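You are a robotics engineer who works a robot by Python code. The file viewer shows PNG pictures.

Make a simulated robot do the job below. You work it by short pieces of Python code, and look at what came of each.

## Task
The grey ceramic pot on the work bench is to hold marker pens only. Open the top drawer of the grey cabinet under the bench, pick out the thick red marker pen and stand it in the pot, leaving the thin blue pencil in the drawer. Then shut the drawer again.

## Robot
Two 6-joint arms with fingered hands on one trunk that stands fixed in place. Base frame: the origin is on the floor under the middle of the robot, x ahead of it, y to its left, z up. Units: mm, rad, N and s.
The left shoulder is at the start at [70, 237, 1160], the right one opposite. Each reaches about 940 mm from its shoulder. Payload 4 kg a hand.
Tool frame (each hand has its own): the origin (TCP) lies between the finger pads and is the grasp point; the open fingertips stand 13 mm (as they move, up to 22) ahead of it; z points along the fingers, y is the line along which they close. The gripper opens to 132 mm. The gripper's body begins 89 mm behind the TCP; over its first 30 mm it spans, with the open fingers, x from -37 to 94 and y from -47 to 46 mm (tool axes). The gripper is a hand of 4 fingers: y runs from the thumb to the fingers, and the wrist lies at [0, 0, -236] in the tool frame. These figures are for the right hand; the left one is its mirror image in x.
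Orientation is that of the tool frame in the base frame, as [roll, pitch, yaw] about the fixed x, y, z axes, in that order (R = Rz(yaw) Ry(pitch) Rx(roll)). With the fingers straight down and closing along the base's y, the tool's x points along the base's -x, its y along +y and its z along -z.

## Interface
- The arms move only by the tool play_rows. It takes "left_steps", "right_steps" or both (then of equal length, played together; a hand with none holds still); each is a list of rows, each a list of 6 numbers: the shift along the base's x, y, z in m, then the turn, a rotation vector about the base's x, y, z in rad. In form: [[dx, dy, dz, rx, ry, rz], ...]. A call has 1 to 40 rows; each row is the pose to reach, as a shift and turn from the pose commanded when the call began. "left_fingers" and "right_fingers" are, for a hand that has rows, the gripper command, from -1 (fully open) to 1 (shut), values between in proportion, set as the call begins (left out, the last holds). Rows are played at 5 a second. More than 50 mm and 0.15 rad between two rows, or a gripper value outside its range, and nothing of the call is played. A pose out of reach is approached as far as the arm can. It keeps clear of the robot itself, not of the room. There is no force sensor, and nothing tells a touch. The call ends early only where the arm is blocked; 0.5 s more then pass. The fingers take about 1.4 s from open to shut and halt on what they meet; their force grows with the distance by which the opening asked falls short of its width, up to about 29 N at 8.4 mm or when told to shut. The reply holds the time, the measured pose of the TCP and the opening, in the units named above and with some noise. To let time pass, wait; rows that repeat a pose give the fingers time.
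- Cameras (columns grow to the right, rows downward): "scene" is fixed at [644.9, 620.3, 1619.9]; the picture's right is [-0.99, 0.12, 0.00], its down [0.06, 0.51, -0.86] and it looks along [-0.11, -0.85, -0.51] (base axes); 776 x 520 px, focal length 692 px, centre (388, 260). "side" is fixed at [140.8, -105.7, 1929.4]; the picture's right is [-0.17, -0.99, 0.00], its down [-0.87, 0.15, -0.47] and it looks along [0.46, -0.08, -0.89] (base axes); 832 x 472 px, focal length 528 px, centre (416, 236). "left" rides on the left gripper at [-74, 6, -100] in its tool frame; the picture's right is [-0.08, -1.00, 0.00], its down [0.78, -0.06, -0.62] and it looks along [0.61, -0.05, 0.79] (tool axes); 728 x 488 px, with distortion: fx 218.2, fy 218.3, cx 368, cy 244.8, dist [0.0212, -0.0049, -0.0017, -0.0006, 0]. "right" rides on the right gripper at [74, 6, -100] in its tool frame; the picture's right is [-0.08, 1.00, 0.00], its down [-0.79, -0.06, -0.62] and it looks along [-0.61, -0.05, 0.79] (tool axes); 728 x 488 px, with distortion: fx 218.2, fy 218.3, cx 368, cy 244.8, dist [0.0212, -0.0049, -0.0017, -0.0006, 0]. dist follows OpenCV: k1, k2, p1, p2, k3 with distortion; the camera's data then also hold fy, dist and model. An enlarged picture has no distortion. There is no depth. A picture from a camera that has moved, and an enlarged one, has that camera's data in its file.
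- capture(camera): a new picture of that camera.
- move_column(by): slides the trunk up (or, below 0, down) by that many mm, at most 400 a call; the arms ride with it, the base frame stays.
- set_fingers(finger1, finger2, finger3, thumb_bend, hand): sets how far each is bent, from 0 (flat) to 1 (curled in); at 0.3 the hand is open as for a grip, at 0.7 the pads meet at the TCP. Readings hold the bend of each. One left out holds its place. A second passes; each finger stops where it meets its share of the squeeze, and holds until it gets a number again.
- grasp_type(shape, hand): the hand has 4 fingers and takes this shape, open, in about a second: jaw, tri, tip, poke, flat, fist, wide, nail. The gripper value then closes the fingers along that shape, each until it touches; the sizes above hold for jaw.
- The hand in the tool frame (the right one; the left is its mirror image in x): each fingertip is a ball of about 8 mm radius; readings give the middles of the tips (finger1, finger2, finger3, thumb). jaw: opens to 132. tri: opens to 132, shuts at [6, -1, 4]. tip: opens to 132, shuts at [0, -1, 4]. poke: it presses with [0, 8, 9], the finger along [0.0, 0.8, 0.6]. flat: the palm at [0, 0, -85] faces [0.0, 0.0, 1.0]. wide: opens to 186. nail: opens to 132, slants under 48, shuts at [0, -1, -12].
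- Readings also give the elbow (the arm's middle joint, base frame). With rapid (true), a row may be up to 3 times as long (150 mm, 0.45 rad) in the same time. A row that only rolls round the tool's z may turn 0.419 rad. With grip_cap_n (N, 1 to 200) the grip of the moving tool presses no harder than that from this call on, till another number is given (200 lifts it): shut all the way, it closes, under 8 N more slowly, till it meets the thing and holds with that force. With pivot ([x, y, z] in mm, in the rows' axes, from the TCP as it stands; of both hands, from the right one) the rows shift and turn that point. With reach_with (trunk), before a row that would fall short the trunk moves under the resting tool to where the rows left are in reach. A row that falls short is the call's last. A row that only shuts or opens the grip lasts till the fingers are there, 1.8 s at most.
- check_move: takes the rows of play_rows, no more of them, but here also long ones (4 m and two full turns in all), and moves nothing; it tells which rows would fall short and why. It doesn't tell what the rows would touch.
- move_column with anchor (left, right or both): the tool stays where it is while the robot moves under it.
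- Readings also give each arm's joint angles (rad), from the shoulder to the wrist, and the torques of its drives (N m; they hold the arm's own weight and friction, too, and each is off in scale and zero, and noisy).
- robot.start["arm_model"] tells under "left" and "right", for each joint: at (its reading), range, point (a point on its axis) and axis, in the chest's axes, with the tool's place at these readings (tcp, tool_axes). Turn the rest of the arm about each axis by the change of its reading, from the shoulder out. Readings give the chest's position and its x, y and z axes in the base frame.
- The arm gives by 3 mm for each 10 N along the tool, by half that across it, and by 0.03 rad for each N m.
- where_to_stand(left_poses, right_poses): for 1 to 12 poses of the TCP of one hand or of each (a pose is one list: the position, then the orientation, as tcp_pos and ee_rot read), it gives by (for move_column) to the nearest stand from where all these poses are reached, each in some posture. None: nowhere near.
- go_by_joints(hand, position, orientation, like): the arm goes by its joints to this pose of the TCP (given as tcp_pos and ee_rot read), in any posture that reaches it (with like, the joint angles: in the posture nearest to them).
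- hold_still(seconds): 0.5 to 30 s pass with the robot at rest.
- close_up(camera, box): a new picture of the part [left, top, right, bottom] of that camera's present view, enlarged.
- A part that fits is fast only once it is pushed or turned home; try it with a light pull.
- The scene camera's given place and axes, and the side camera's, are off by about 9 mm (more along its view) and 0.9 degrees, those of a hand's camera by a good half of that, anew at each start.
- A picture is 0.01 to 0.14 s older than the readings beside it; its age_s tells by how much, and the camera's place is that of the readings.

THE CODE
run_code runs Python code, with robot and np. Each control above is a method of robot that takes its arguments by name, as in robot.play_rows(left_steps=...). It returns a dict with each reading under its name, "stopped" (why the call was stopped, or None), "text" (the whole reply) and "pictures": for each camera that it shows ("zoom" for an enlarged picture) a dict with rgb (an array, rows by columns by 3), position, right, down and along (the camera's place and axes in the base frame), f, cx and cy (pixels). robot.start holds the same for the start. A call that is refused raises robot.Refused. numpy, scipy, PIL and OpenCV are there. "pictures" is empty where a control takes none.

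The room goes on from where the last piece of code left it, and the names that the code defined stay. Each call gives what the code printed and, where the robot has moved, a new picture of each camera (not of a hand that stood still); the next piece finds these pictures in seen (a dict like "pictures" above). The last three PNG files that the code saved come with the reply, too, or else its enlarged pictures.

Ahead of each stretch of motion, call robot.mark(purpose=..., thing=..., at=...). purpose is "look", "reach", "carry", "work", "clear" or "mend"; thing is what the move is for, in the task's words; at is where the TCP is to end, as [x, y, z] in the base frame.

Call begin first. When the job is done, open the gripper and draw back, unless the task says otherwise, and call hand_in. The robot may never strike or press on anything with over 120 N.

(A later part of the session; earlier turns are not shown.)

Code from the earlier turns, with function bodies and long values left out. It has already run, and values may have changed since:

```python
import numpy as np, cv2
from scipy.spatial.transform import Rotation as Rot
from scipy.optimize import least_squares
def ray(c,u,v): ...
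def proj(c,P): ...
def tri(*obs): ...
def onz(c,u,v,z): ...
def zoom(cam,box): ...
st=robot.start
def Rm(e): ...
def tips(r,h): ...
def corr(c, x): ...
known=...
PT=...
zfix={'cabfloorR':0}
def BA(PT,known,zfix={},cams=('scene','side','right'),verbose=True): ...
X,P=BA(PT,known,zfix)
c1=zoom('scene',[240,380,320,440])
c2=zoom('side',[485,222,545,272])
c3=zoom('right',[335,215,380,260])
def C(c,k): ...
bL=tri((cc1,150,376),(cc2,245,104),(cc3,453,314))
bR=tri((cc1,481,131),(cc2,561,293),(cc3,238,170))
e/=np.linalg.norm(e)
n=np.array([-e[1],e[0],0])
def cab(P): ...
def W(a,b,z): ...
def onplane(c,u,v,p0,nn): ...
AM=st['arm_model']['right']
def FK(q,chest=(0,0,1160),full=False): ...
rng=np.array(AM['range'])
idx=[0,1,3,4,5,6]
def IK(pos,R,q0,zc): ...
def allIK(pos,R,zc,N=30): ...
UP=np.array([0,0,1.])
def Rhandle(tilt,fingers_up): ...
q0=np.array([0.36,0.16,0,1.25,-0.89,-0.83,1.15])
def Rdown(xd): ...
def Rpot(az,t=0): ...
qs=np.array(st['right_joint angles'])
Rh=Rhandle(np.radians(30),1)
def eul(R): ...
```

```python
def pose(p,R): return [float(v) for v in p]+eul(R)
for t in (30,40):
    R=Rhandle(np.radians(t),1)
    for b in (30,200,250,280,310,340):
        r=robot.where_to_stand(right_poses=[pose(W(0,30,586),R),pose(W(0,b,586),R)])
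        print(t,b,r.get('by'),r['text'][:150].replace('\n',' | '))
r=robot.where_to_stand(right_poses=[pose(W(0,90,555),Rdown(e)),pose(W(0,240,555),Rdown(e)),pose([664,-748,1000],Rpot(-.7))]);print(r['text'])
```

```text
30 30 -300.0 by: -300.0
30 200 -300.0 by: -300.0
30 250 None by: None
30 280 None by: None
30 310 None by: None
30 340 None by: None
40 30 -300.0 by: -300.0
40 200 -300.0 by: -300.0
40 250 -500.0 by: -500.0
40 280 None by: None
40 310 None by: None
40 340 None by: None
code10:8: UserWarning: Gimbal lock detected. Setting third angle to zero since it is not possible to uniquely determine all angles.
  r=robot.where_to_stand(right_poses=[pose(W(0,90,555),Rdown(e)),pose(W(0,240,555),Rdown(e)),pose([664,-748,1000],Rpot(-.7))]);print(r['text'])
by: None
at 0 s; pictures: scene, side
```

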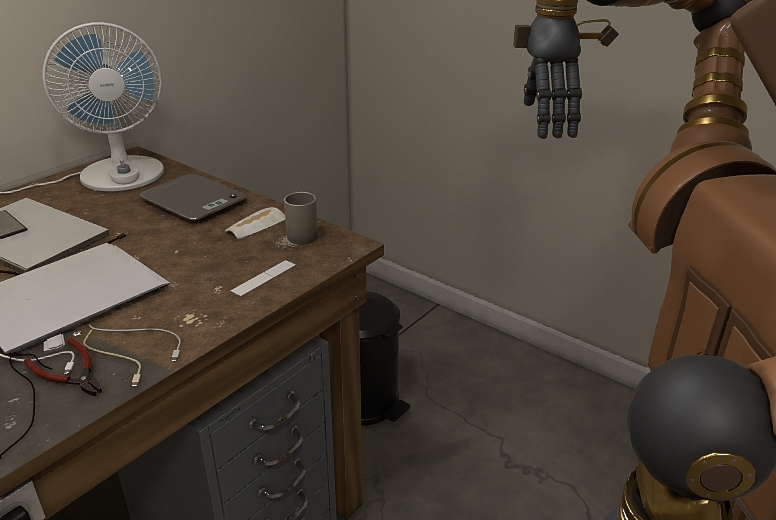

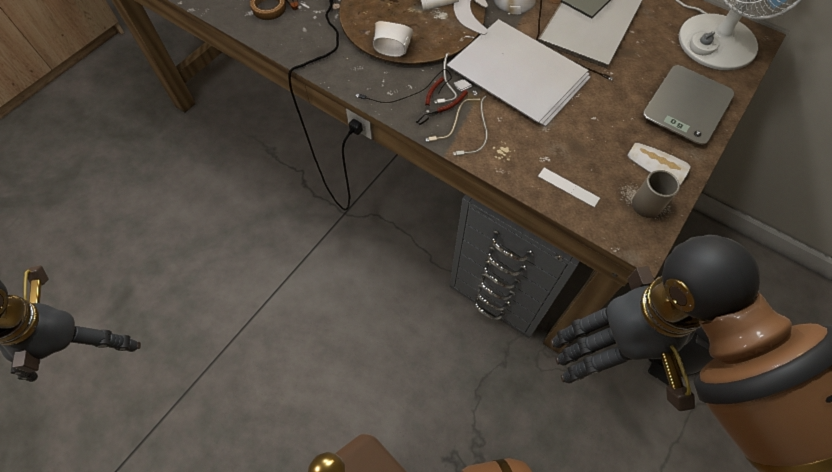

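```python
import warnings;warnings.filterwarnings('ignore')
def Rh2(t,yaw): return Rot.from_rotvec(UP*np.radians(yaw)).as_matrix()@Rhandle(np.radians(t),1)
def wts(ps):
    r=robot.where_to_stand(right_poses=ps);return r.get('by')
for t in (15,30,45):
  for yaw in (0,15,30):
    R=Rh2(t,yaw)
    print(t,yaw,[(b,wts([pose(W(0,b,586),R)])) for b in (30,120,200,240,280,320)])
print([ (b,wts([pose(W(0,b,555),Rdown(e))])) for b in (90,150,240)], wts([pose([664,-748,1000],Rpot(-.7,.02))]), wts([pose([664,-748,1000],Rpot(-.7,.5))]))
def delta(p0,R0,p1,R1): return list((np.array(p1)-p0)/1000)+list(Rot.from_matrix(R1@R0.T).as_rotvec())
p0=np.array(st['right_tcp_pos']);R0=Rm(st['right_ee_rot'])
for b in (30,280):
    print(robot.check_move(right_steps=[delta(p0,R0,W(0,b,586),Rh)])['text'])
```

```text
15 0 [(30, -300.0), (120, -200.0), (200, -100.0), (240, 0.0), (280, None), (320, None)]
15 15 [(30, -200.0), (120, -200.0), (200, -100.0), (240, -100.0), (280, 0.0), (320, None)]
15 30 [(30, -200.0), (120, -100.0), (200, -100.0), (240, -100.0), (280, -100.0), (320, 0.0)]
30 0 [(30, -300.0), (120, -200.0), (200, -100.0), (240, -100.0), (280, 100.0), (320, None)]
30 15 [(30, -200.0), (120, -100.0), (200, -100.0), (240, 0.0), (280, 0.0), (320, 100.0)]
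30 30 [(30, -200.0), (120, -100.0), (200, -100.0), (240, 0.0), (280, 0.0), (320, 0.0)]
45 0 [(30, -300.0), (120, -100.0), (200, -100.0), (240, 0.0), (280, 0.0), (320, None)]
45 15 [(30, -300.0), (120, -100.0), (200, 0.0), (240, 0.0), (280, 0.0), (320, 0.0)]
45 30 [(30, -200.0), (120, -100.0), (200, 0.0), (240, 0.0), (280, 0.0), (320, 0.0)]
[(90, -300.0), (150, -200.0), (240, -100.0)] -100.0 0.0
right hand would fall short: row 1 (row 1: joint 5 at its end (1 is at the shoulder); short by 702.0 mm and 2.129 rad; another posture of the arm reaches the last pose; with reach_with the robot looks for a place from which the rows are in reach)
right fingertips at the last pose, as now bent (base frame): [[769.0, -486.0, 647.0], [753.0, -503.0, 647.0], [736.0, -519.0, 647.0], [699.0, -449.0, 519.0]]
right hand would fall short: row 1 (row 1: joint 5 at its end (1 is at the shoulder); short by 633.0 mm and 2.129 rad; the last pose is in reach with the trunk moved by 50.0 mm; with reach_with the robot looks for a place from which the rows are in reach)
right fingertips at the last pose, as now bent (base frame): [[593.0, -309.0, 647.0], [576.0, -325.0, 647.0], [560.0, -342.0, 647.0], [523.0, -272.0, 519.0]]
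at 0 s; pictures: scene, side
```

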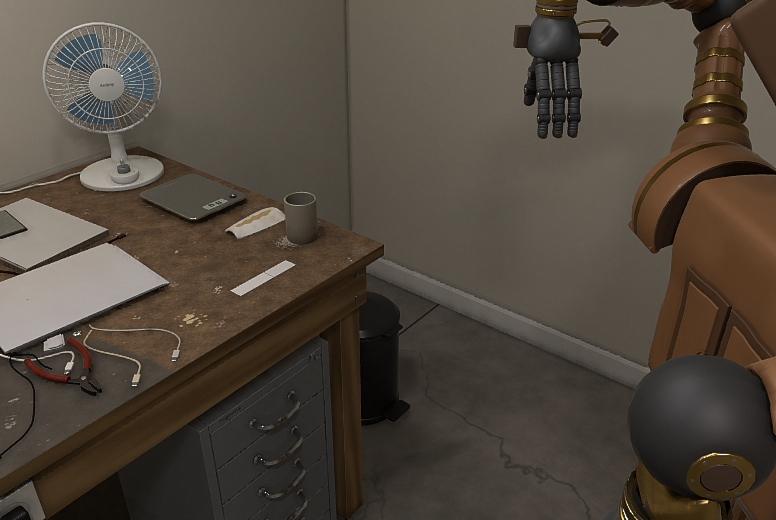

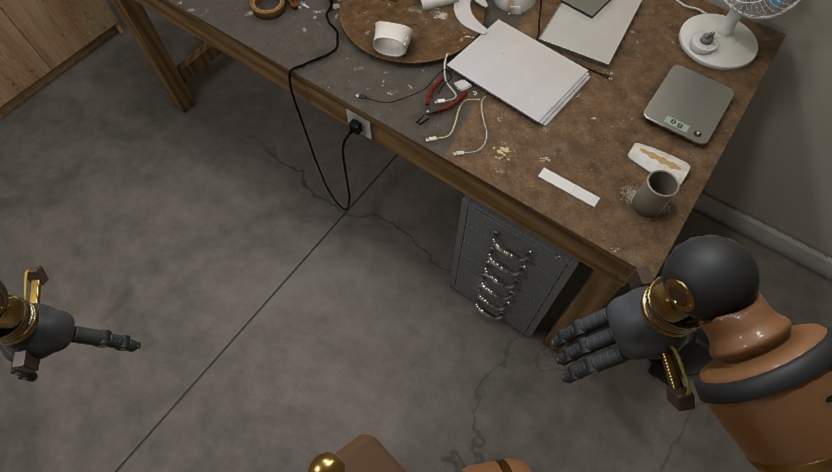

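```python
def ok(p,R):
    t=robot.check_move(right_steps=[delta(p0,R0,p,R)])['text']
    return ('another posture' in t) or ('fall short' not in t)
for dz in (0,-60,-120):
  for t,yaw in ((30,0),(30,10),(30,20),(40,10),(40,20)):
    R=Rh2(t,yaw);row=[]
    for b in (30,240,270,300,330):
        q,er=IK(W(0,b,586),R,q0,1160+dz)
        row.append('%d:%s(%.2f,%.2f)'%(b,'Y' if ok(W(0,b,586-dz),R) else 'n',q[1],q[3]))
    print(dz,t,yaw,' '.join(row))
```

```text
0 30 0 30:Y(0.14,0.56) 240:Y(-0.13,1.35) 270:n(-0.18,1.41) 300:n(-0.24,1.45) 330:n(-0.30,1.48)
0 30 10 30:Y(0.19,0.72) 240:Y(-0.07,1.43) 270:Y(-0.13,1.48) 300:n(-0.18,1.53) 330:n(-0.24,1.56)
0 30 20 30:Y(0.24,0.79) 240:Y(-0.00,1.49) 270:Y(-0.05,1.54) 300:Y(-0.11,1.59) 330:n(-0.17,1.62)
0 40 10 30:Y(0.21,0.77) 240:Y(-0.04,1.50) 270:Y(-0.10,1.56) 300:Y(-0.16,1.61) 330:n(-0.23,1.65)
0 40 20 30:Y(0.26,0.83) 240:Y(0.02,1.55) 270:Y(-0.03,1.61) 300:Y(-0.09,1.66) 330:Y(-0.16,1.70)
-60 30 0 30:Y(0.16,0.94) 240:Y(-0.15,1.57) 270:n(-0.22,1.62) 300:n(-0.29,1.66) 330:n(-0.36,1.69)
-60 30 10 30:Y(0.21,1.04) 240:Y(-0.09,1.65) 270:Y(-0.15,1.69) 300:n(-0.22,1.74) 330:n(-0.30,1.77)
-60 30 20 30:Y(0.28,1.09) 240:Y(-0.00,1.70) 270:Y(-0.07,1.75) 300:Y(-0.14,1.79) 330:n(-0.21,1.83)
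-60 40 10 30:Y(0.24,1.06) 240:Y(-0.05,1.70) 270:Y(-0.12,1.75) 300:n(-0.19,1.80) 330:n(-0.28,1.84)
-60 40 20 30:Y(0.30,1.10) 240:Y(0.03,1.74) 270:Y(-0.04,1.80) 300:Y(-0.11,1.85) 330:n(-0.19,1.89)
-120 30 0 30:Y(0.18,1.18) 240:n(-0.18,1.75) 270:n(-0.26,1.80) 300:n(-0.35,1.84) 330:n(-0.40,1.88)
-120 30 10 30:Y(0.24,1.26) 240:Y(-0.10,1.82) 270:n(-0.18,1.87) 300:n(-0.27,1.92) 330:n(-0.37,1.95)
-120 30 20 30:Y(0.31,1.30) 240:Y(-0.00,1.88) 270:Y(-0.08,1.93) 300:Y(-0.17,1.97) 330:n(-0.27,2.01)
-120 40 10 30:Y(0.27,1.25) 240:Y(-0.06,1.86) 270:Y(-0.14,1.91) 300:n(-0.24,1.96) 330:n(-0.34,2.00)
-120 40 20 30:Y(0.33,1.29) 240:Y(0.03,1.91) 270:Y(-0.05,1.96) 300:Y(-0.14,2.01) 330:n(-0.24,2.06)
at 0 s; pictures: scene, side
```

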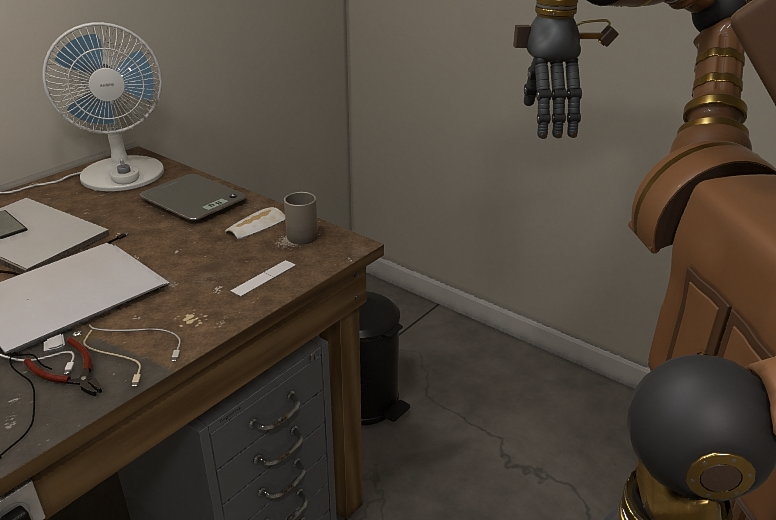

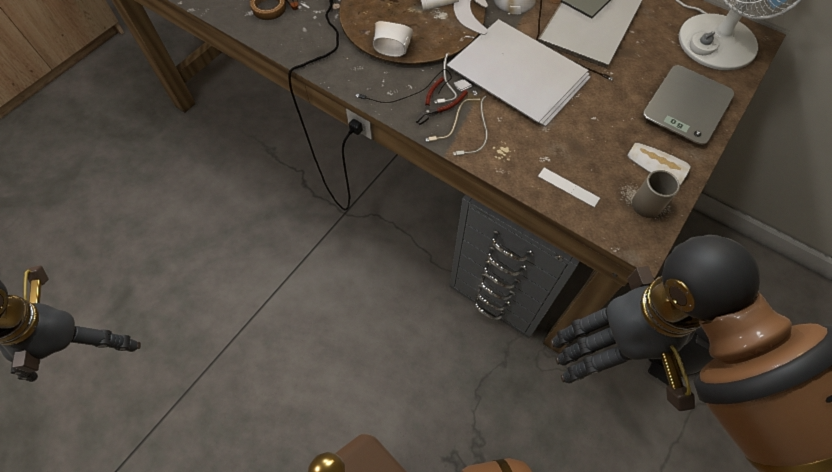

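```python
hand_pts=np.array([[x,y,z] for x in(-31,31) for y in(-85,82) for z in(13,-40)]+[[x,y,z] for x in(-60,100) for y in(-47,47) for z in(-89,-140)],float)
def dbox(c,lo,hi): return np.linalg.norm(np.maximum(0,np.maximum(np.array(lo)-c,c-np.array(hi))))
def clear(p,R,pts=None):
    cs=[(cab(p+R@h),0) for h in hand_pts]
    if pts is not None:
        cs+=[(cab(pts[3]+(pts[5]-pts[3])*s),60) for s in np.linspace(0,1,6)]
    return min(min(dbox(c,(-327,-700,828),(1500,41,862)),dbox(c,(-300,-700,710),(1500,14,830)),dbox(c,(-180,-500,0),(180,0,660)))-r for c,r in cs)
Rh=Rh2(30,15)
for zc in (1160,1090):
  for a,b,z in ((-50,200,700),(-60,240,710),(-70,270,730),(-90,260,720)):
    tgt=W(a,b,z+zc-1090);qp,er=IK(tgt,Rh,q0,zc)
    cl=[clear(*FK(qs+(qp-qs)*s,(0,0,zc),True)) for s in np.linspace(0,1,31)]
    print(zc,a,b,z,qp,round(er,4),'min clear',round(min(cl)),np.argmin(cl))
print('approach line',[cab(W(0,40,586)-Rh[:,2]*d) for d in (100,200,250)])
```

```text
1160 -50 200 700 [-0.12  0.2   0.    2.03 -0.41 -1.04  0.69] 0.0 min clear 56 25
1160 -60 240 710 [-0.21  0.13  0.    2.15 -0.46 -1.06  0.65] 0.0 min clear 91 25
1160 -70 270 730 [-0.27  0.07  0.    2.26 -0.48 -1.09  0.6 ] 0.0 min clear 126 25
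1160 -90 260 720 [-0.31  0.2   0.    2.25 -0.44 -1.09  0.7 ] 0.0 min clear 119 25
1090 -50 200 700 [-0.12  0.2   0.    2.03 -0.41 -1.04  0.69] 0.0 min clear 37 24
1090 -60 240 710 [-0.21  0.13  0.    2.15 -0.46 -1.06  0.65] 0.0 min clear 77 24
1090 -70 270 730 [-0.27  0.07  0.    2.26 -0.48 -1.09  0.6 ] 0.0 min clear 110 24
1090 -90 260 720 [-0.31  0.2   0.    2.25 -0.44 -1.09  0.7 ] 0.0 min clear 107 24
approach line [array([-22.4, 123.7, 636. ]), array([-44.8, 207.3, 686. ]), array([-56. , 249.1, 711. ])]
at 0 s; pictures: none, as the robot has not moved
```

```python
tgt=W(-58,255,785);qp,er=IK(tgt,Rh,q0,1160)
robot.mark(purpose='reach',thing='handle of the top drawer',at=[float(v) for v in W(0,37,584)])
r=robot.go_by_joints(hand='right',position=[float(v) for v in tgt],orientation=eul(Rh),like=[float(v) for v in qp])
print(r['text'])
if not r['stopped']:
    r=robot.move_column(by=-70);print(r['text'])
print(cab(r['right_tcp_pos']))
```

```text
time: 7.2
left_tcp_pos: [435.5, 371.1, 1110.7]
left_ee_rot: [-3.139, 0.0, 3.141]
left_finger_gap: 131.9
left_shape: jaw
left_bend: [0.3, 0.3, 0.3, 0.3]
left_fingertips: [[-23.2, 74.3, 5.0], [0.0, 73.9, 4.7], [23.6, 74.0, 4.8], [-0.1, -76.2, 4.1]]
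left_joint angles: [-0.045, 2.56, 0.0, 1.998, -0.635, 1.171, -1.323]
left_joint torques: [8.52, 8.88, 0.26, -5.84, 0.0, -0.03, -0.12]
left_elbow: [117.3, 433.6, 1458.8]
right_tcp_pos: [523.2, -353.2, 784.9]
right_ee_rot: [2.092, -0.001, 1.048]
right_finger_gap: 131.9
right_shape: jaw
right_bend: [0.3, 0.3, 0.3, 0.3]
right_fingertips: [[23.1, 73.4, 5.2], [0.1, 74.2, 4.7], [-22.6, 74.3, 4.7], [0.4, -74.9, 4.6]]
right_joint angles: [-0.234, 0.077, 0.0, 2.187, -0.489, -1.056, 0.616]
right_joint torques: [6.89, 2.17, 0.33, 8.75, -0.54, 0.69, -0.07]
right_elbow: [18.2, -265.3, 804.8]
trunk travel left (down, up): [-643.0, 297.0]
chest position: [0.5, -0.4, 1159.3]
chest axes: [[1.0, 0.0002, -0.0002], [-0.0002, 1.0, -0.0001], [0.0002, 0.0001, 1.0]]
time: 8.6
left_tcp_pos: [433.4, 370.7, 1041.7]
left_ee_rot: [-3.139, 0.0, 3.141]
left_finger_gap: 131.9
left_shape: jaw
left_bend: [0.3, 0.3, 0.3, 0.3]
left_fingertips: [[-23.2, 74.3, 5.0], [0.0, 73.9, 4.7], [23.6, 74.0, 4.8], [-0.1, -76.2, 4.1]]
left_joint angles: [-0.047, 2.56, 0.0, 1.998, -0.637, 1.169, -1.321]
left_joint torques: [8.32, 8.63, 0.11, -5.57, -0.13, -0.17, -0.09]
left_elbow: [114.7, 434.9, 1387.6]
right_tcp_pos: [524.1, -353.9, 714.9]
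right_ee_rot: [2.092, -0.001, 1.048]
right_finger_gap: 131.9
right_shape: jaw
right_bend: [0.3, 0.3, 0.3, 0.3]
right_fingertips: [[23.1, 73.4, 5.2], [0.1, 74.2, 4.7], [-22.6, 74.3, 4.7], [0.4, -74.9, 4.6]]
right_joint angles: [-0.232, 0.075, 0.0, 2.185, -0.489, -1.056, 0.613]
right_joint torques: [7.07, 1.91, 0.46, 8.29, -0.79, 0.9, -0.03]
right_elbow: [17.8, -264.9, 732.6]
trunk travel left (down, up): [-573.0, 367.0]
chest position: [0.5, 0.3, 1089.8]
chest axes: [[1.0, 0.0002, 0.0], [-0.0002, 1.0, 0.0001], [0.0, -0.0001, 1.0]]
[-58.1 254.6 714.9]
at 9 s; pictures: scene, right, left, side
```

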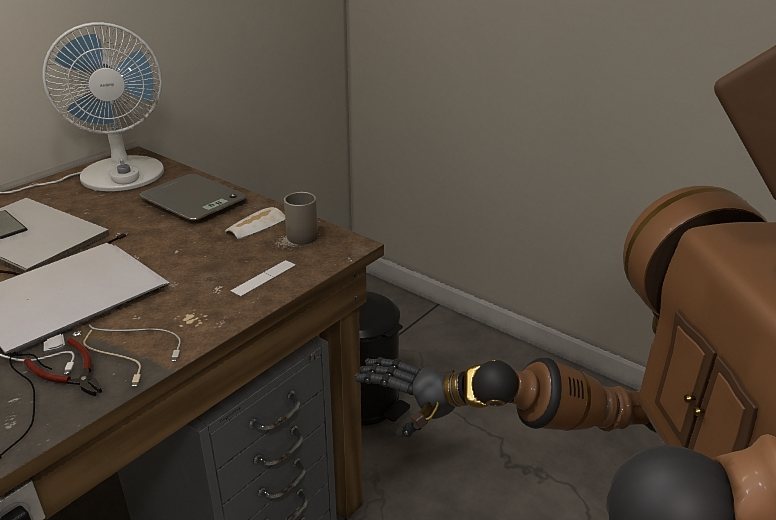

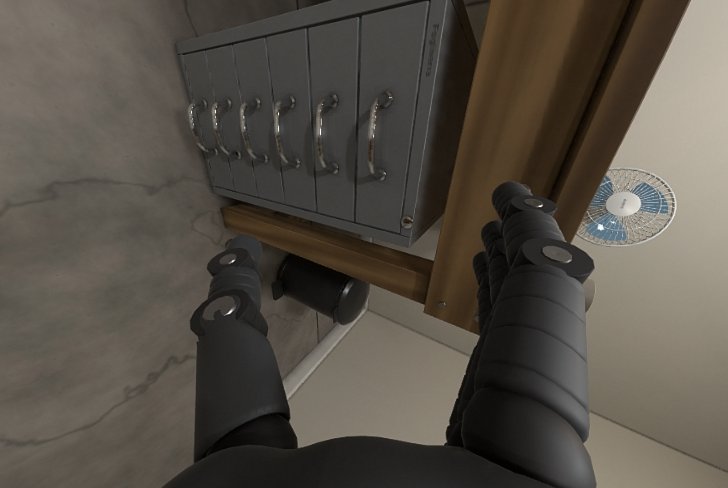

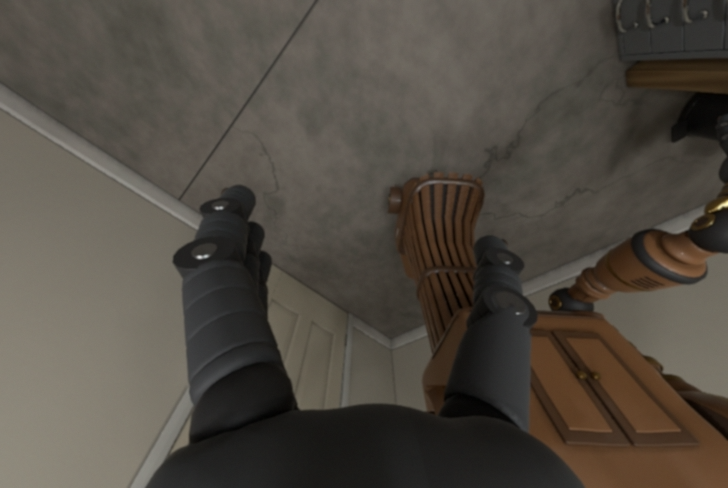

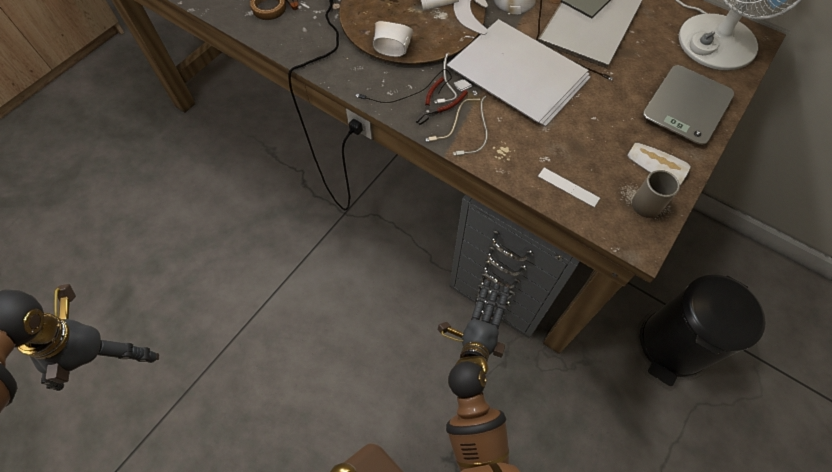

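```python
r1=r
d1=zoom('right',[320,70,440,240]);d2=zoom('scene',[340,345,450,445]);d3=zoom('side',[460,260,530,330])
D1=C(d1,'right')
for nm,Q in (('bL',bL[0]),('bR',bR[0]),('lock',P['lock']),('bar',W(0,40,586))):print(nm,proj(D1,Q))
for t in tips(r1,'right'):print(proj(C(d2,'scene'),t),proj(C(d3,'side'),t))
```

```text
bL [371.26  79.56]
bR [357.12 296.38]
lock [436.04 435.87]
bar [327.41 191.53]
[194.64 169.25] [368.27 144.08]
[222.32 128.58] [432.24 164.3 ]
[248.7   91.27] [495.51 185.1 ]
[406.24 453.73] [327.94 470.06]
at 9 s; pictures: 169_zoom.png, 170_zoom.png, 171_zoom.png
```

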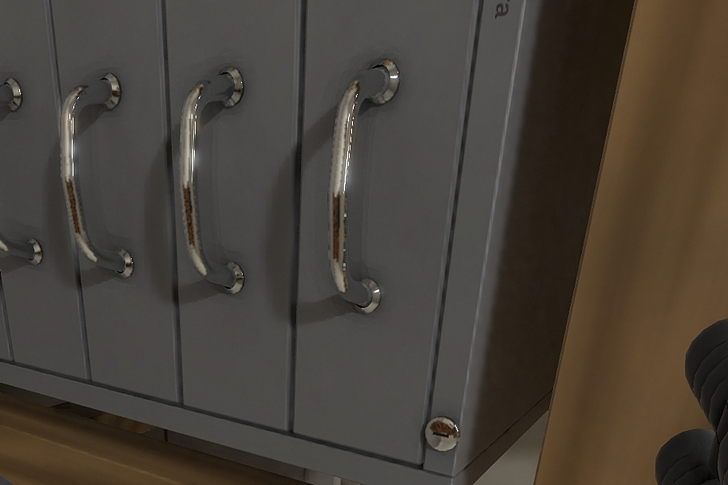

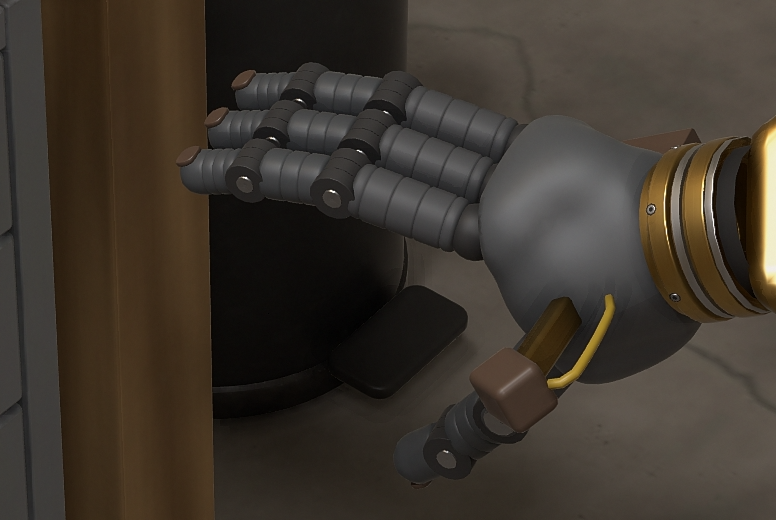

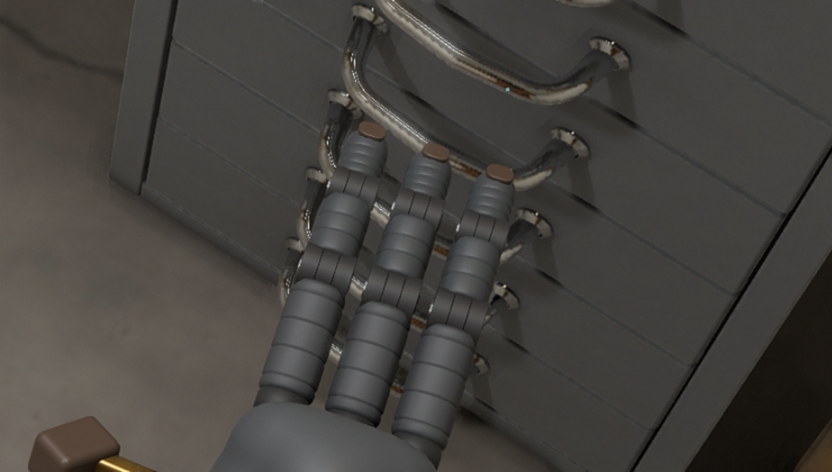

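```python
t1=tips(r1,'right')
known+=[('scene',d2,(197,171),t1[0]),('scene',d2,(225,131),t1[1]),('scene',d2,(251,93),t1[2]),('scene',d2,(413,456),t1[3]),('side',d3,(369,147),t1[0]),('side',d3,(432,168),t1[1]),('side',d3,(496,188),t1[2])]
PT['baseL']=[('scene',c1,(150,376)),('side',c2,(245,104)),('right',c3,(453,314)),('right',d1,(381,81))]
PT['baseR']=[('scene',c1,(481,131)),('side',c2,(561,293)),('right',c3,(238,170)),('right',d1,(366,296))]
PT['lock']+=[('right',d1,(442,434))]
PT['bar']=[('scene',c1,(440,325)),('side',c2,(337,296)),('right',c3,(411,181)),('right',d1,(338,195))]
X,P=BA(PT,known,zfix)
O=(P['baseL']+P['baseR'])/2
e=P['baseL']-P['baseR'];e[2]=0;e/=np.linalg.norm(e);print('yaw',np.degrees(np.arctan2(e[1],e[0])))
for a,b in (('s_nl','s_nr'),('s_fl','s_fr'),('cornerL','cabfloorR'),('cornerL','lock')):
    v=P[a]-P[b];print(a,b,np.degrees(np.arctan2(v[1],v[0])))
e=np.array([np.cos(np.radians(44.8)),np.sin(np.radians(44.8)),0]);n=np.array([-e[1],e[0],0]);O0=O.copy();O0[2]=0
print(O,{k:cab(P[k]) for k in P})
```

```text
cost 12.826719283502348 max 1.6038387698072438
scene [-0.19 -0.08 -0.69] [ 6.3  5.3 -0.6]
side [-0.48  0.04  0.14] [ 3.5  5.  -0.8]
right [-0.01 -0.36 -0.22] [-1.  -4.2 -1.5]
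s_fr [ 700.9 -646.4  862. ]
s_nr [ 680.6 -626.1  862.2]
s_nl [ 786.5 -520.7  861.2]
s_fl [ 807.1 -541.4  861.4]
tcorner [ 486.7 -698.3  860. ]
screw [ 549.5 -672.1  740.9]
baseL [ 784.9 -455.6  588. ]
baseR [ 707.  -533.   588.8]
lock [ 653.8 -585.3  648.6]
cornerL [ 873.2 -369.4  656. ]
pot [ 664.7 -748.3  955.1]
Tbtn [ 829.7 -937.2  880.1]
cabfloorR [ 621.5 -622.2    0.7]
bar [ 716.9 -466.5  588.4]
yaw 44.81058120115896
s_nl s_nr 44.858065446770695
s_fl s_fr 44.672873502489914
cornerL cabfloorR 45.12370234708558
cornerL lock 44.553244557284174
[ 745.95 -494.28  588.44] {'s_fr': array([-139.1,  -76.2,  862. ]), 's_nr': array([-139.2,  -47.5,  862.2]), 's_nl': array([ 10.2, -47.3, 861.2]), 's_fl': array([ 10.2, -76.5, 861.4]), 'tcorner': array([-327.7,   37.9,  860. ]), 'screw': array([-264.7,   12.2,  740.9]), 'baseL': array([ 54.9,   0. , 588. ]), 'baseR': array([-54.9,  -0. , 588.8]), 'lock': array([-129.5,    0.3,  648.6]), 'cornerL': array([178.3,  -1. , 656. ]), 'pot': array([-236.6, -122.9,  955.1]), 'Tbtn': array([-252.6, -373.3,  880.1]), 'cabfloorR': array([-178.4,   -3. ,    0.7]), 'bar': array([ -1. ,  40.1, 588.4])}
at 9 s; pictures: none, as the robot has not moved
```

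```python
from scipy.spatial.transform import Slerp
from scipy.interpolate import PchipInterpolator
cmd={'p':tgt-UP*70,'R':Rh.copy()}
def gv(g): return float(1-2*g/132)
def plan(wps,vmax=40,wmax=0.12,ease=True,nmin=2):
    # wps: list of (p,R); smooth path from the commanded pose
    ps=[cmd['p']]+[np.array(w[0],float) for w in wps];Rs=[cmd['R']]+[w[1] for w in wps]
    L=[0]
    for i in range(1,len(ps)):
        L.append(L[-1]+max(np.linalg.norm(ps[i]-ps[i-1])/vmax,Rot.from_matrix(Rs[i]@Rs[i-1].T).magnitude()/wmax,1e-3))
    L=np.array(L);fp=PchipInterpolator(L,np.array(ps)) if len(ps)>2 else (lambda s:ps[0]+(ps[1]-ps[0])*s/L[-1])
    sl=Slerp(L,Rot.from_matrix(np.array(Rs)))
    N=max(nmin,int(np.ceil(L[-1]))+(2 if ease else 0))
    w=np.ones(N)
    if ease and N>=4: w[0]=.5;w[-1]=.3;w[-2]=.65
    s=np.minimum(np.cumsum(w)/w.sum()*L[-1],L[-1])
    return [(np.array(fp(x)),sl(x).as_matrix()) for x in s]
def rows(path): return [[float(v) for v in delta(cmd['p'],cmd['R'],p,R)] for p,R in path]
def brief(r):
    print('t',r['time'],'stopped',r['stopped'],'tcp',r['right_tcp_pos'],'cab',cab(r['right_tcp_pos']),'err',(np.array(r['right_tcp_pos'])-cmd['p']).round(1),'rot err',Rot.from_matrix(Rm(r['right_ee_rot'])@cmd['R'].T).as_rotvec().round(3)*1000,'gap',r['right_finger_gap'])
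    print(' tips',r['right_fingertips'],'bend',r['right_bend']);print(' q',r['right_joint angles'],'tau',r['right_joint torques'],'chest',r['chest position'])
def play(path,**kw):
    r=robot.play_rows(right_steps=rows(path),**kw)
    cmd['p'],cmd['R']=path[-1]
    brief(r)
    if r['stopped']: print(r['text'])
    return r
def chk(path): 
    t=robot.check_move(right_steps=rows(path))['text'];print(t);return 'fall short' not in t
def mark(pu,th,at): robot.mark(purpose=pu,thing=th,at=[float(v) for v in at])
Rh=Rh2(30,15)
bar=W(-2,40,588.4)
G=bar+Rh[:,2]*2.5+Rh[:,1]*1
print('G',cab(G),[cab(G+Rh@np.array(t)) for t in ([23,23,10],[0,23,10],[-23,23,10],[0,-25,9])])
path=plan([(G-Rh[:,2]*40,Rh),(G,Rh)],vmax=32)
path=plan([(G-Rh[:,2]*30,Rh)],vmax=35,ease=False)+[(G-Rh[:,2]*d,Rh) for d in (14,5,0)]
print(len(path))
if chk(path):
    mark('reach','handle of the top drawer',G)
    r=play(path,right_fingers=gv(30))
    zz=zoom('right',[270,130,470,330]);zz2=zoom('scene',[235,365,345,455])
```

```text
G [ -1.3  37.4 588. ] [array([ 26.1,  23.9, 602.9]), array([  3.9,  18. , 602.9]), array([-18.3,  12. , 602.9]), array([ -2.5,  42. , 561.9])]
10
every row is in reach
right fingertips at the last pose, as now bent (base frame): [[766.0, -470.0, 650.0], [754.0, -489.0, 650.0], [743.0, -509.0, 650.0], [689.0, -452.0, 521.0]]
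t 11.1 stopped None tcp [719.4, -468.2, 588.6] cab [ -0.5  37.2 588.6] err [0.8 0.5 0.6] rot err [-0. -3.  6.] gap 29.8
 tips [[22.9, 19.5, 4.8], [0.0, 19.8, 4.9], [-23.3, 19.6, 4.3], [0.9, -23.0, 2.8]] bend [0.63, 0.63, 0.63, 0.61]
 q [0.314, 0.248, 0.0, 1.15, -0.464, -0.581, 0.834] tau [18.19, 7.6, 0.35, 8.89, -0.43, 0.53, -0.12] chest [0.9, 0.3, 1089.8]
at 11 s; pictures: scene, right, side, 174_zoom.png, 175_zoom.png
```

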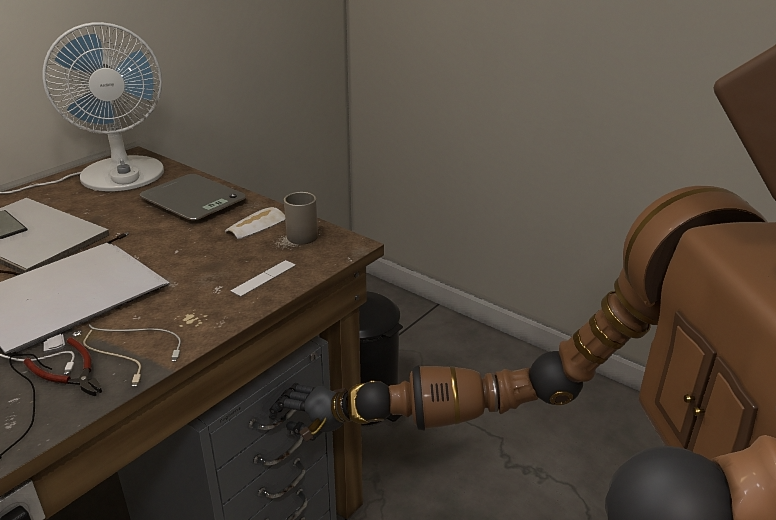

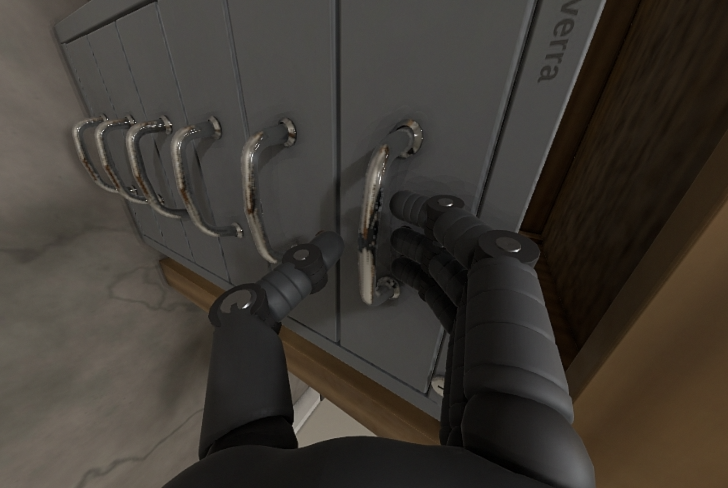

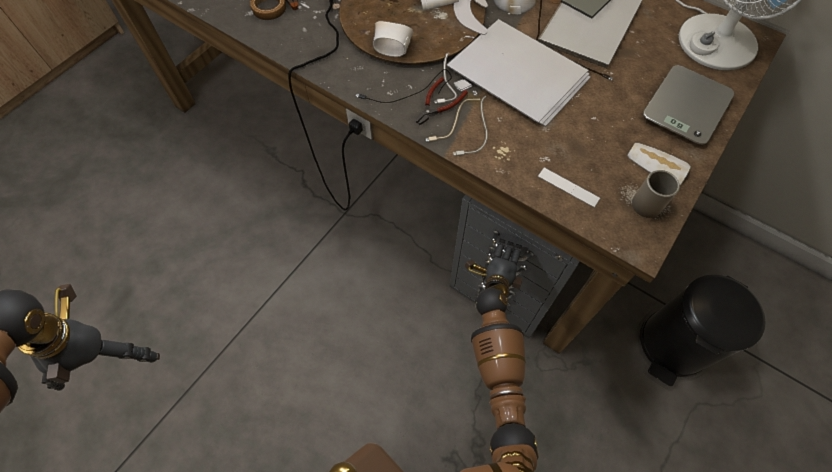

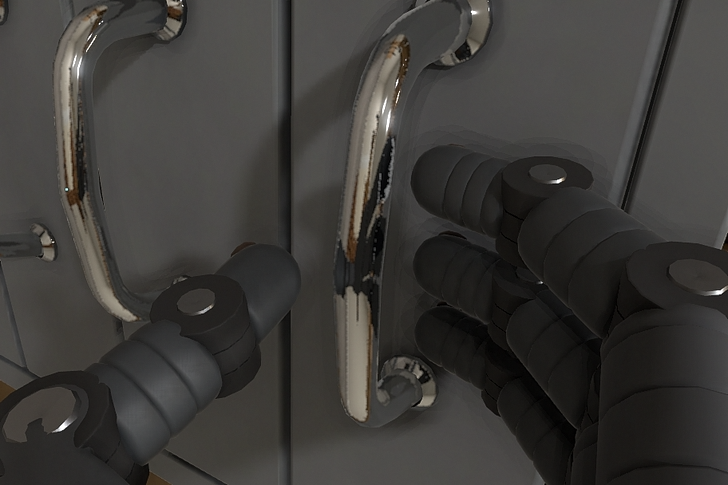

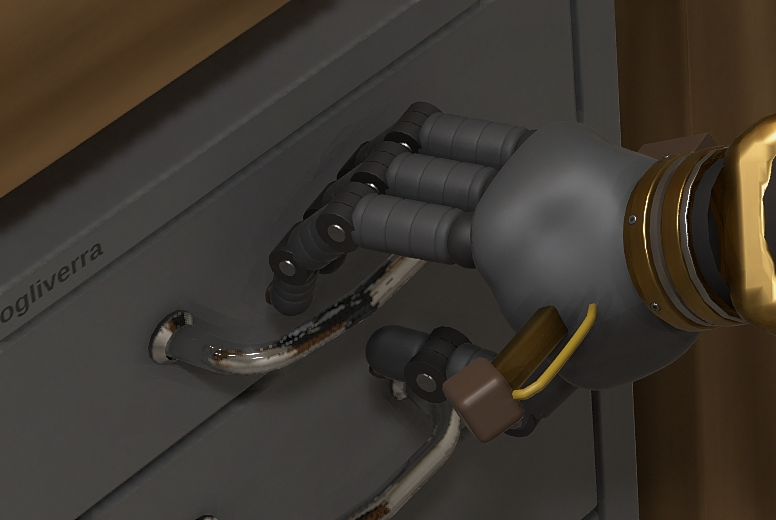

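```python
r2=r;ZZ=C(zz,'right');s2=seen['right']
print('pred',proj(ZZ,P['bar']),proj(ZZ,P['baseR']),proj(C(s2,'right'),P['baseL']),[proj(ZZ,t) for t in tips(r2,'right')])
def intool(r,Q): return (Rm(r['right_ee_rot']).T@(np.array(Q)-r['right_tcp_pos'])).round(1)
print('bar in tool',intool(r2,P['bar']))
print(tri((ZZ,358,275),(C(c2,'side'),337,296),(C(d1,'right'),338,195)))
for L in (200,230,250):
    print(L);chk(plan([(G+n*L,Rh)],vmax=20))
```

```text
pred [359.06 290.62] [412.69 394.11] [407.22 140.7 ] [array([451.42, 179.79]), array([449.94, 266.42]), array([447.13, 338.59]), array([269.17, 279.44])]
bar in tool [ 0.2 -1.7 -2.5]
(array([ 719.5, -468.1,  586.2]), [1.4, 1.2, 1.4])
200
every row is in reach
right fingertips at the last pose, as now bent (base frame): [[602.0, -314.0, 603.0], [590.0, -334.0, 603.0], [579.0, -354.0, 603.0], [570.0, -322.0, 567.0]]
230
every row is in reach
right fingertips at the last pose, as now bent (base frame): [[580.0, -293.0, 603.0], [569.0, -313.0, 603.0], [557.0, -333.0, 603.0], [549.0, -301.0, 567.0]]
250
every row is in reach
right fingertips at the last pose, as now bent (base frame): [[566.0, -279.0, 603.0], [555.0, -298.0, 603.0], [543.0, -318.0, 603.0], [535.0, -287.0, 567.0]]
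at 11 s; pictures: scene, side
```

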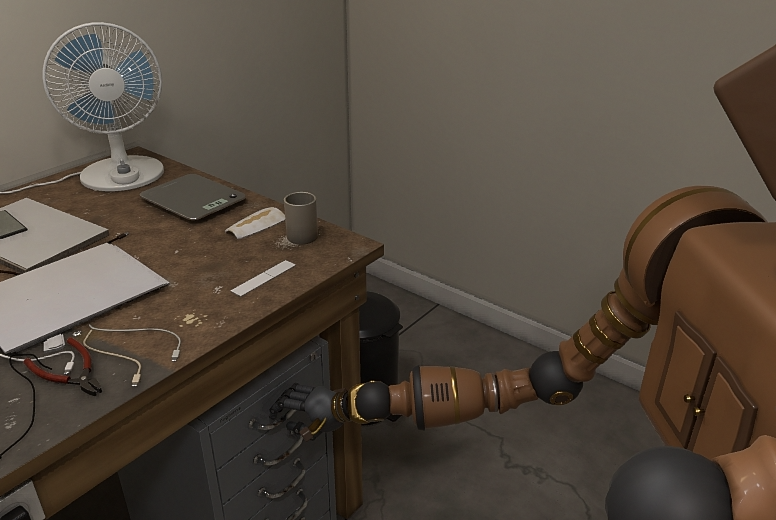

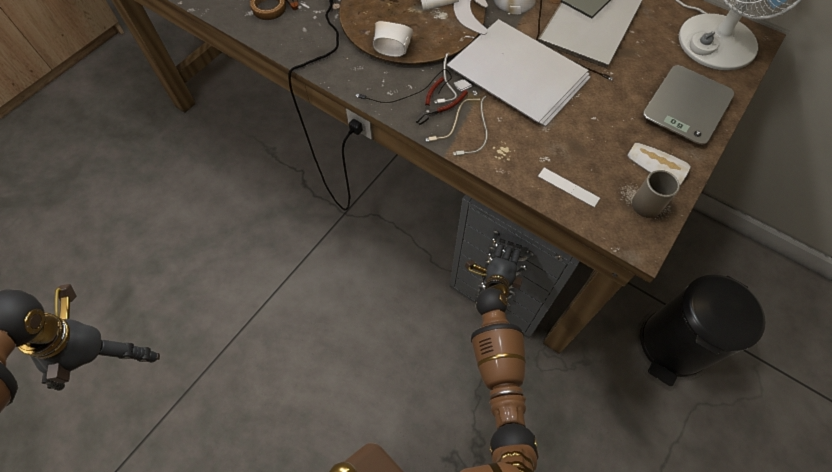

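```python
r=play([(G,Rh)],right_fingers=1.0)
r3=r
mark('work','top drawer',G+n*240)
if 3<r['right_finger_gap']<20 or True:
    r=play([(G+n*d,Rh) for d in (3,7,12)])
zz=zoom('scene',[190,335,345,455])
```

```text
t 12.8 stopped None tcp [720.1, -469.4, 586.1] cab [ -0.8  35.9 586.1] err [ 1.5 -0.7 -1.9] rot err [ 1. -4.  6.] gap 6.5
 tips [[23.2, 14.8, 4.8], [0.1, 8.2, 3.8], [-23.7, 4.5, 4.1], [-0.5, -10.8, 2.3]] bend [0.66, 0.7, 0.72, 0.68]
 q [0.318, 0.25, 0.0, 1.14, -0.466, -0.574, 0.84] tau [17.95, 6.4, 0.48, 8.63, -0.46, 0.58, -0.19] chest [1.2, -0.1, 1089.0]
t 13.8 stopped None tcp [710.7, -461.8, 587.4] cab [ -2.1  47.9 587.4] err [ 0.5 -1.7 -0.6] rot err [ 3. -5.  6.] gap 6.5
 tips [[23.2, 14.8, 4.8], [0.1, 8.2, 3.8], [-23.7, 4.5, 4.1], [0.5, -9.9, 2.1]] bend [0.66, 0.7, 0.72, 0.68]
 q [0.283, 0.241, 0.0, 1.192, -0.473, -0.593, 0.843] tau [16.95, 5.72, 0.45, 8.95, -0.86, 0.31, -0.18] chest [1.3, -0.1, 1089.1]
at 14 s; pictures: scene, right, side, 183_zoom.png
```

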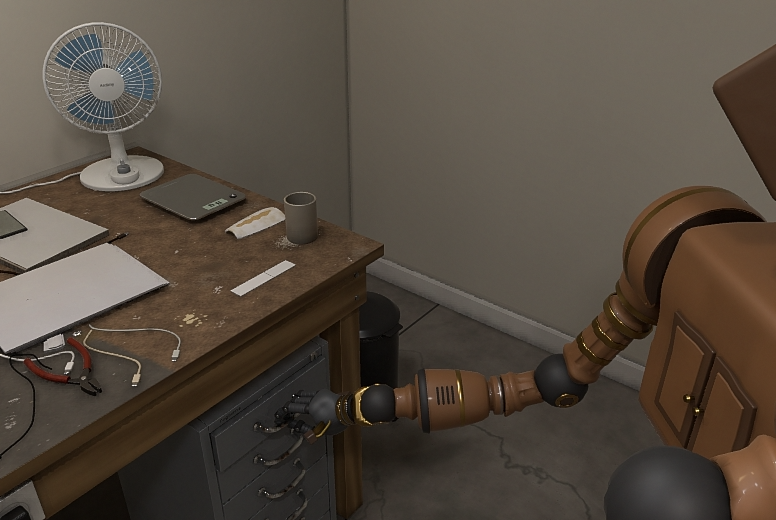

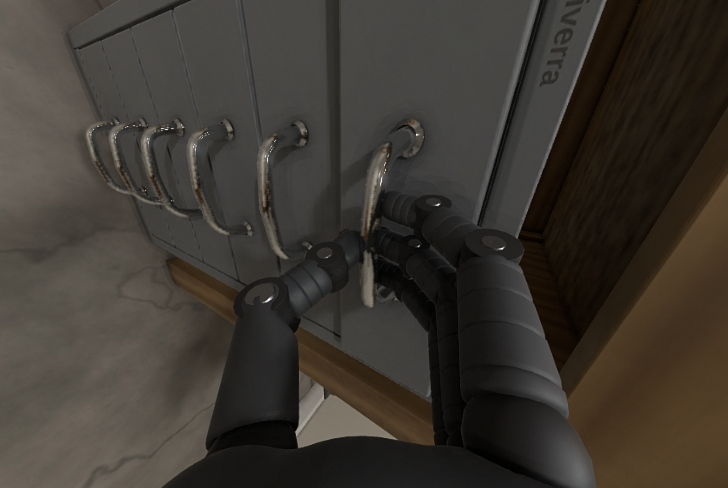

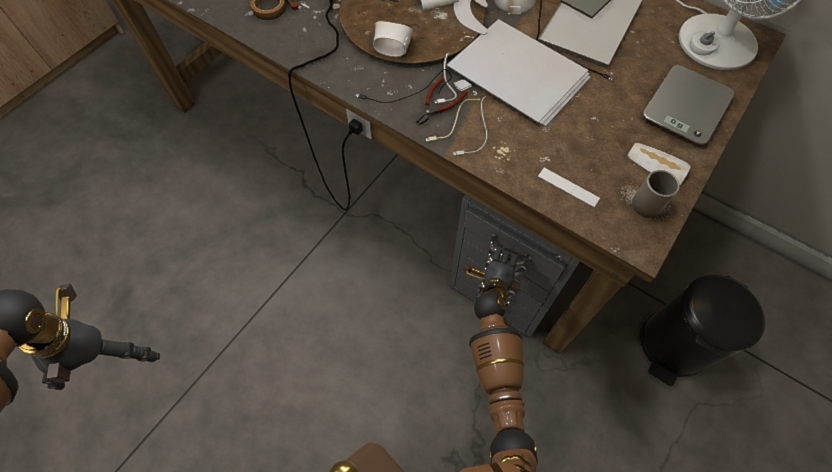

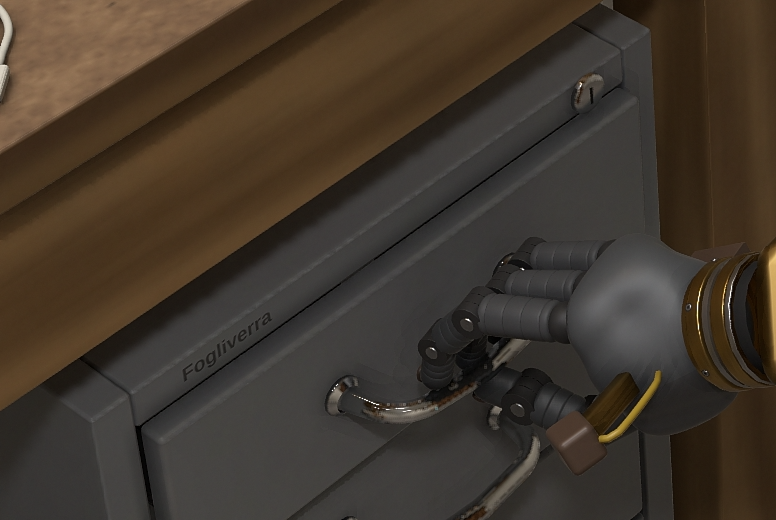

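```python
def smooth(d0,d1,N):
    s=np.linspace(0,1,N+1)[1:];return d0+(d1-d0)*(1-np.cos(np.pi*s))/2
r=play([(G+n*d,Rh) for d in smooth(12,210,16)])
zz=zoom('scene',[190,360,420,520]);zz2=zoom('side',[420,190,600,340])
```

```text
t 17.5 stopped None tcp [569.4, -321.2, 581.0] cab [ -3.3 247.2 581. ] err [-1.3 -1.6 -7. ] rot err [ 3.  3. -7.] gap 1.2
 tips [[22.8, 6.7, 3.9], [-0.1, 5.6, 4.9], [-22.9, -5.6, -0.2], [-0.7, -3.6, 0.2]] bend [0.71, 0.71, 0.76, 0.71]
 q [-0.138, -0.059, 0.0, 1.714, -0.764, -0.728, 0.852] tau [16.02, -2.23, 0.35, 14.32, -1.67, 3.06, -0.2] chest [1.9, -0.2, 1089.7]
at 17 s; pictures: scene, right, side, 186_zoom.png, 187_zoom.png
```

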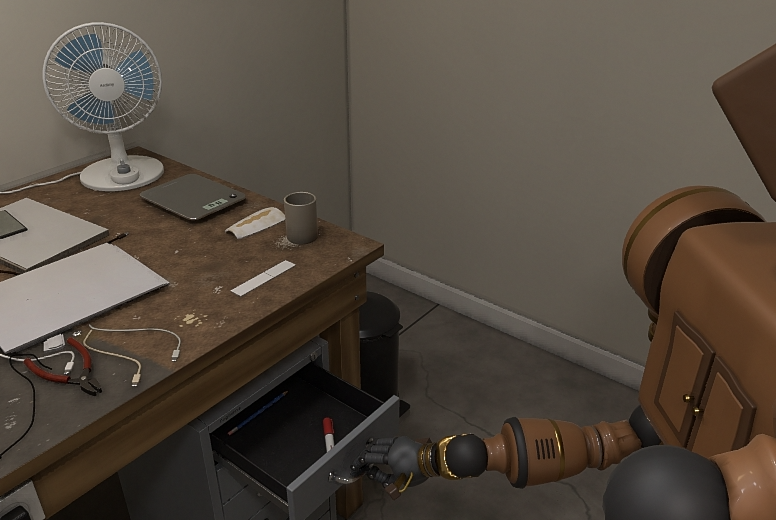

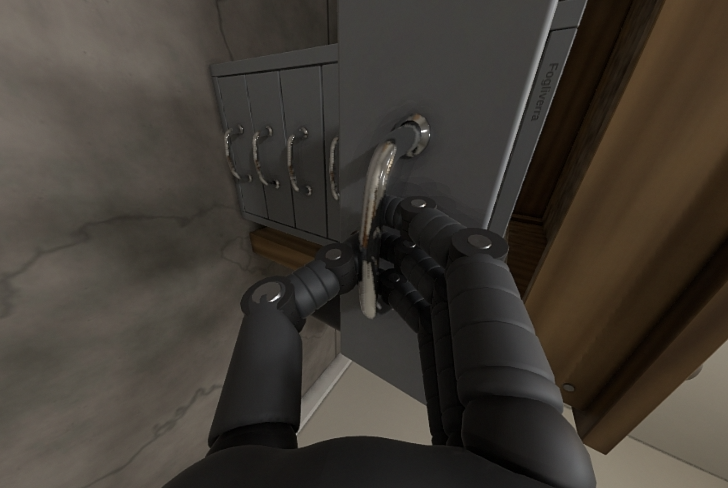

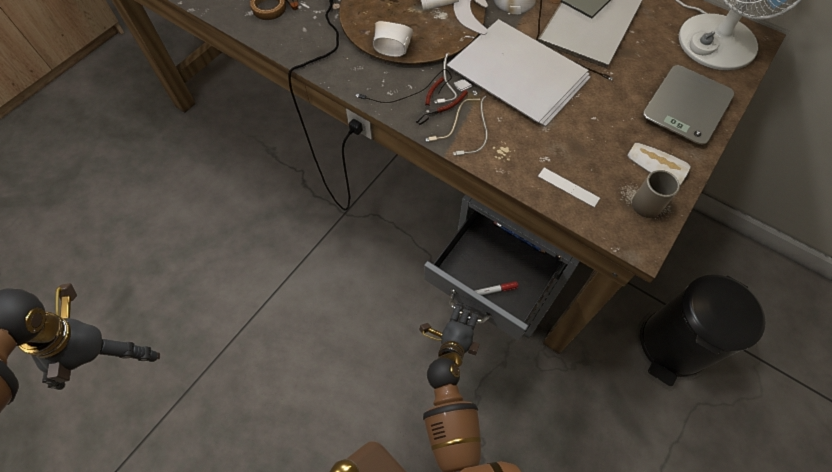

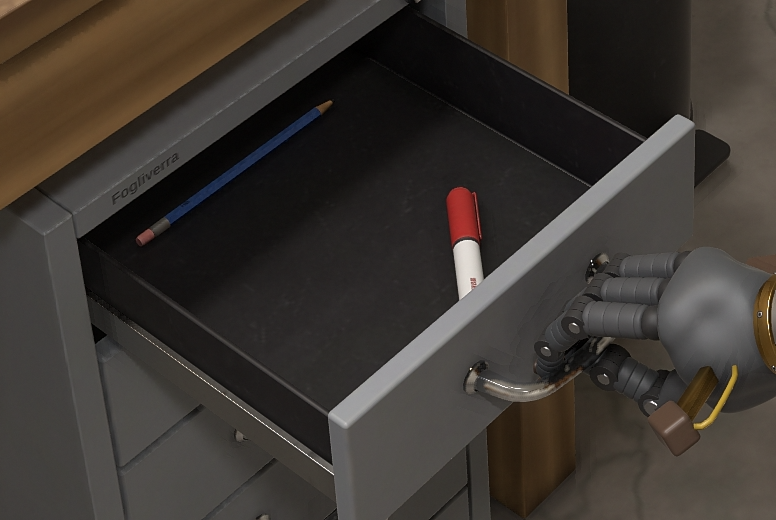

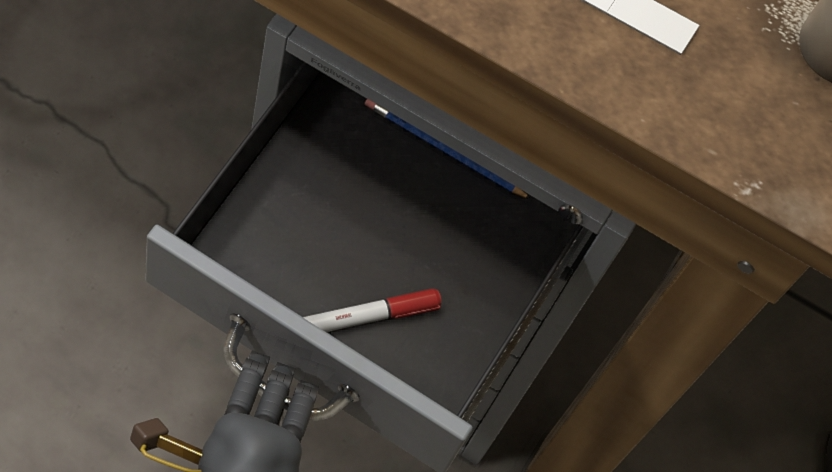

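```python
r4=r
E1,E2=C(zz,'scene'),C(zz2,'side')
for nm,u1,u2 in [('frontL',(338,418),(155,233)),('frontR',(686,121),(467,431)),('hL',(475,378),(238,322)),('hR',(597,266),(350,394)),('ptip',(333,102),(527,196)),('pend',(139,241),(366,103)),('junction',(466,241),(388,309)),('capend',(459,192),(440,298))]:
    p,er=tri((E1,*u1),(E2,*u2));print(nm,cab(p),er)
f1=zoom('scene',[300,405,360,465]);f2=zoom('side',[462,268,530,308])
```

```text
frontL [152.1 212.  632.8] [0.8, 0.8]
frontR [-153.5  213.1  635.6] [1.3, 1.3]
hL [ 56.4 223.3 589.3] [0.4, 0.4]
hR [-56.1 222.4 589.5] [0.7, 0.7]
ptip [-86.3 -44.4 553. ] [0.8, 0.8]
pend [ 85.7 -44.3 552.4] [0.9, 0.9]
junction [-40.  126.7 562.6] [1.0, 1.0]
capend [-72.1  90.1 559.4] [0.5, 0.5]
at 17 s; pictures: 189_zoom.png, 190_zoom.png
```

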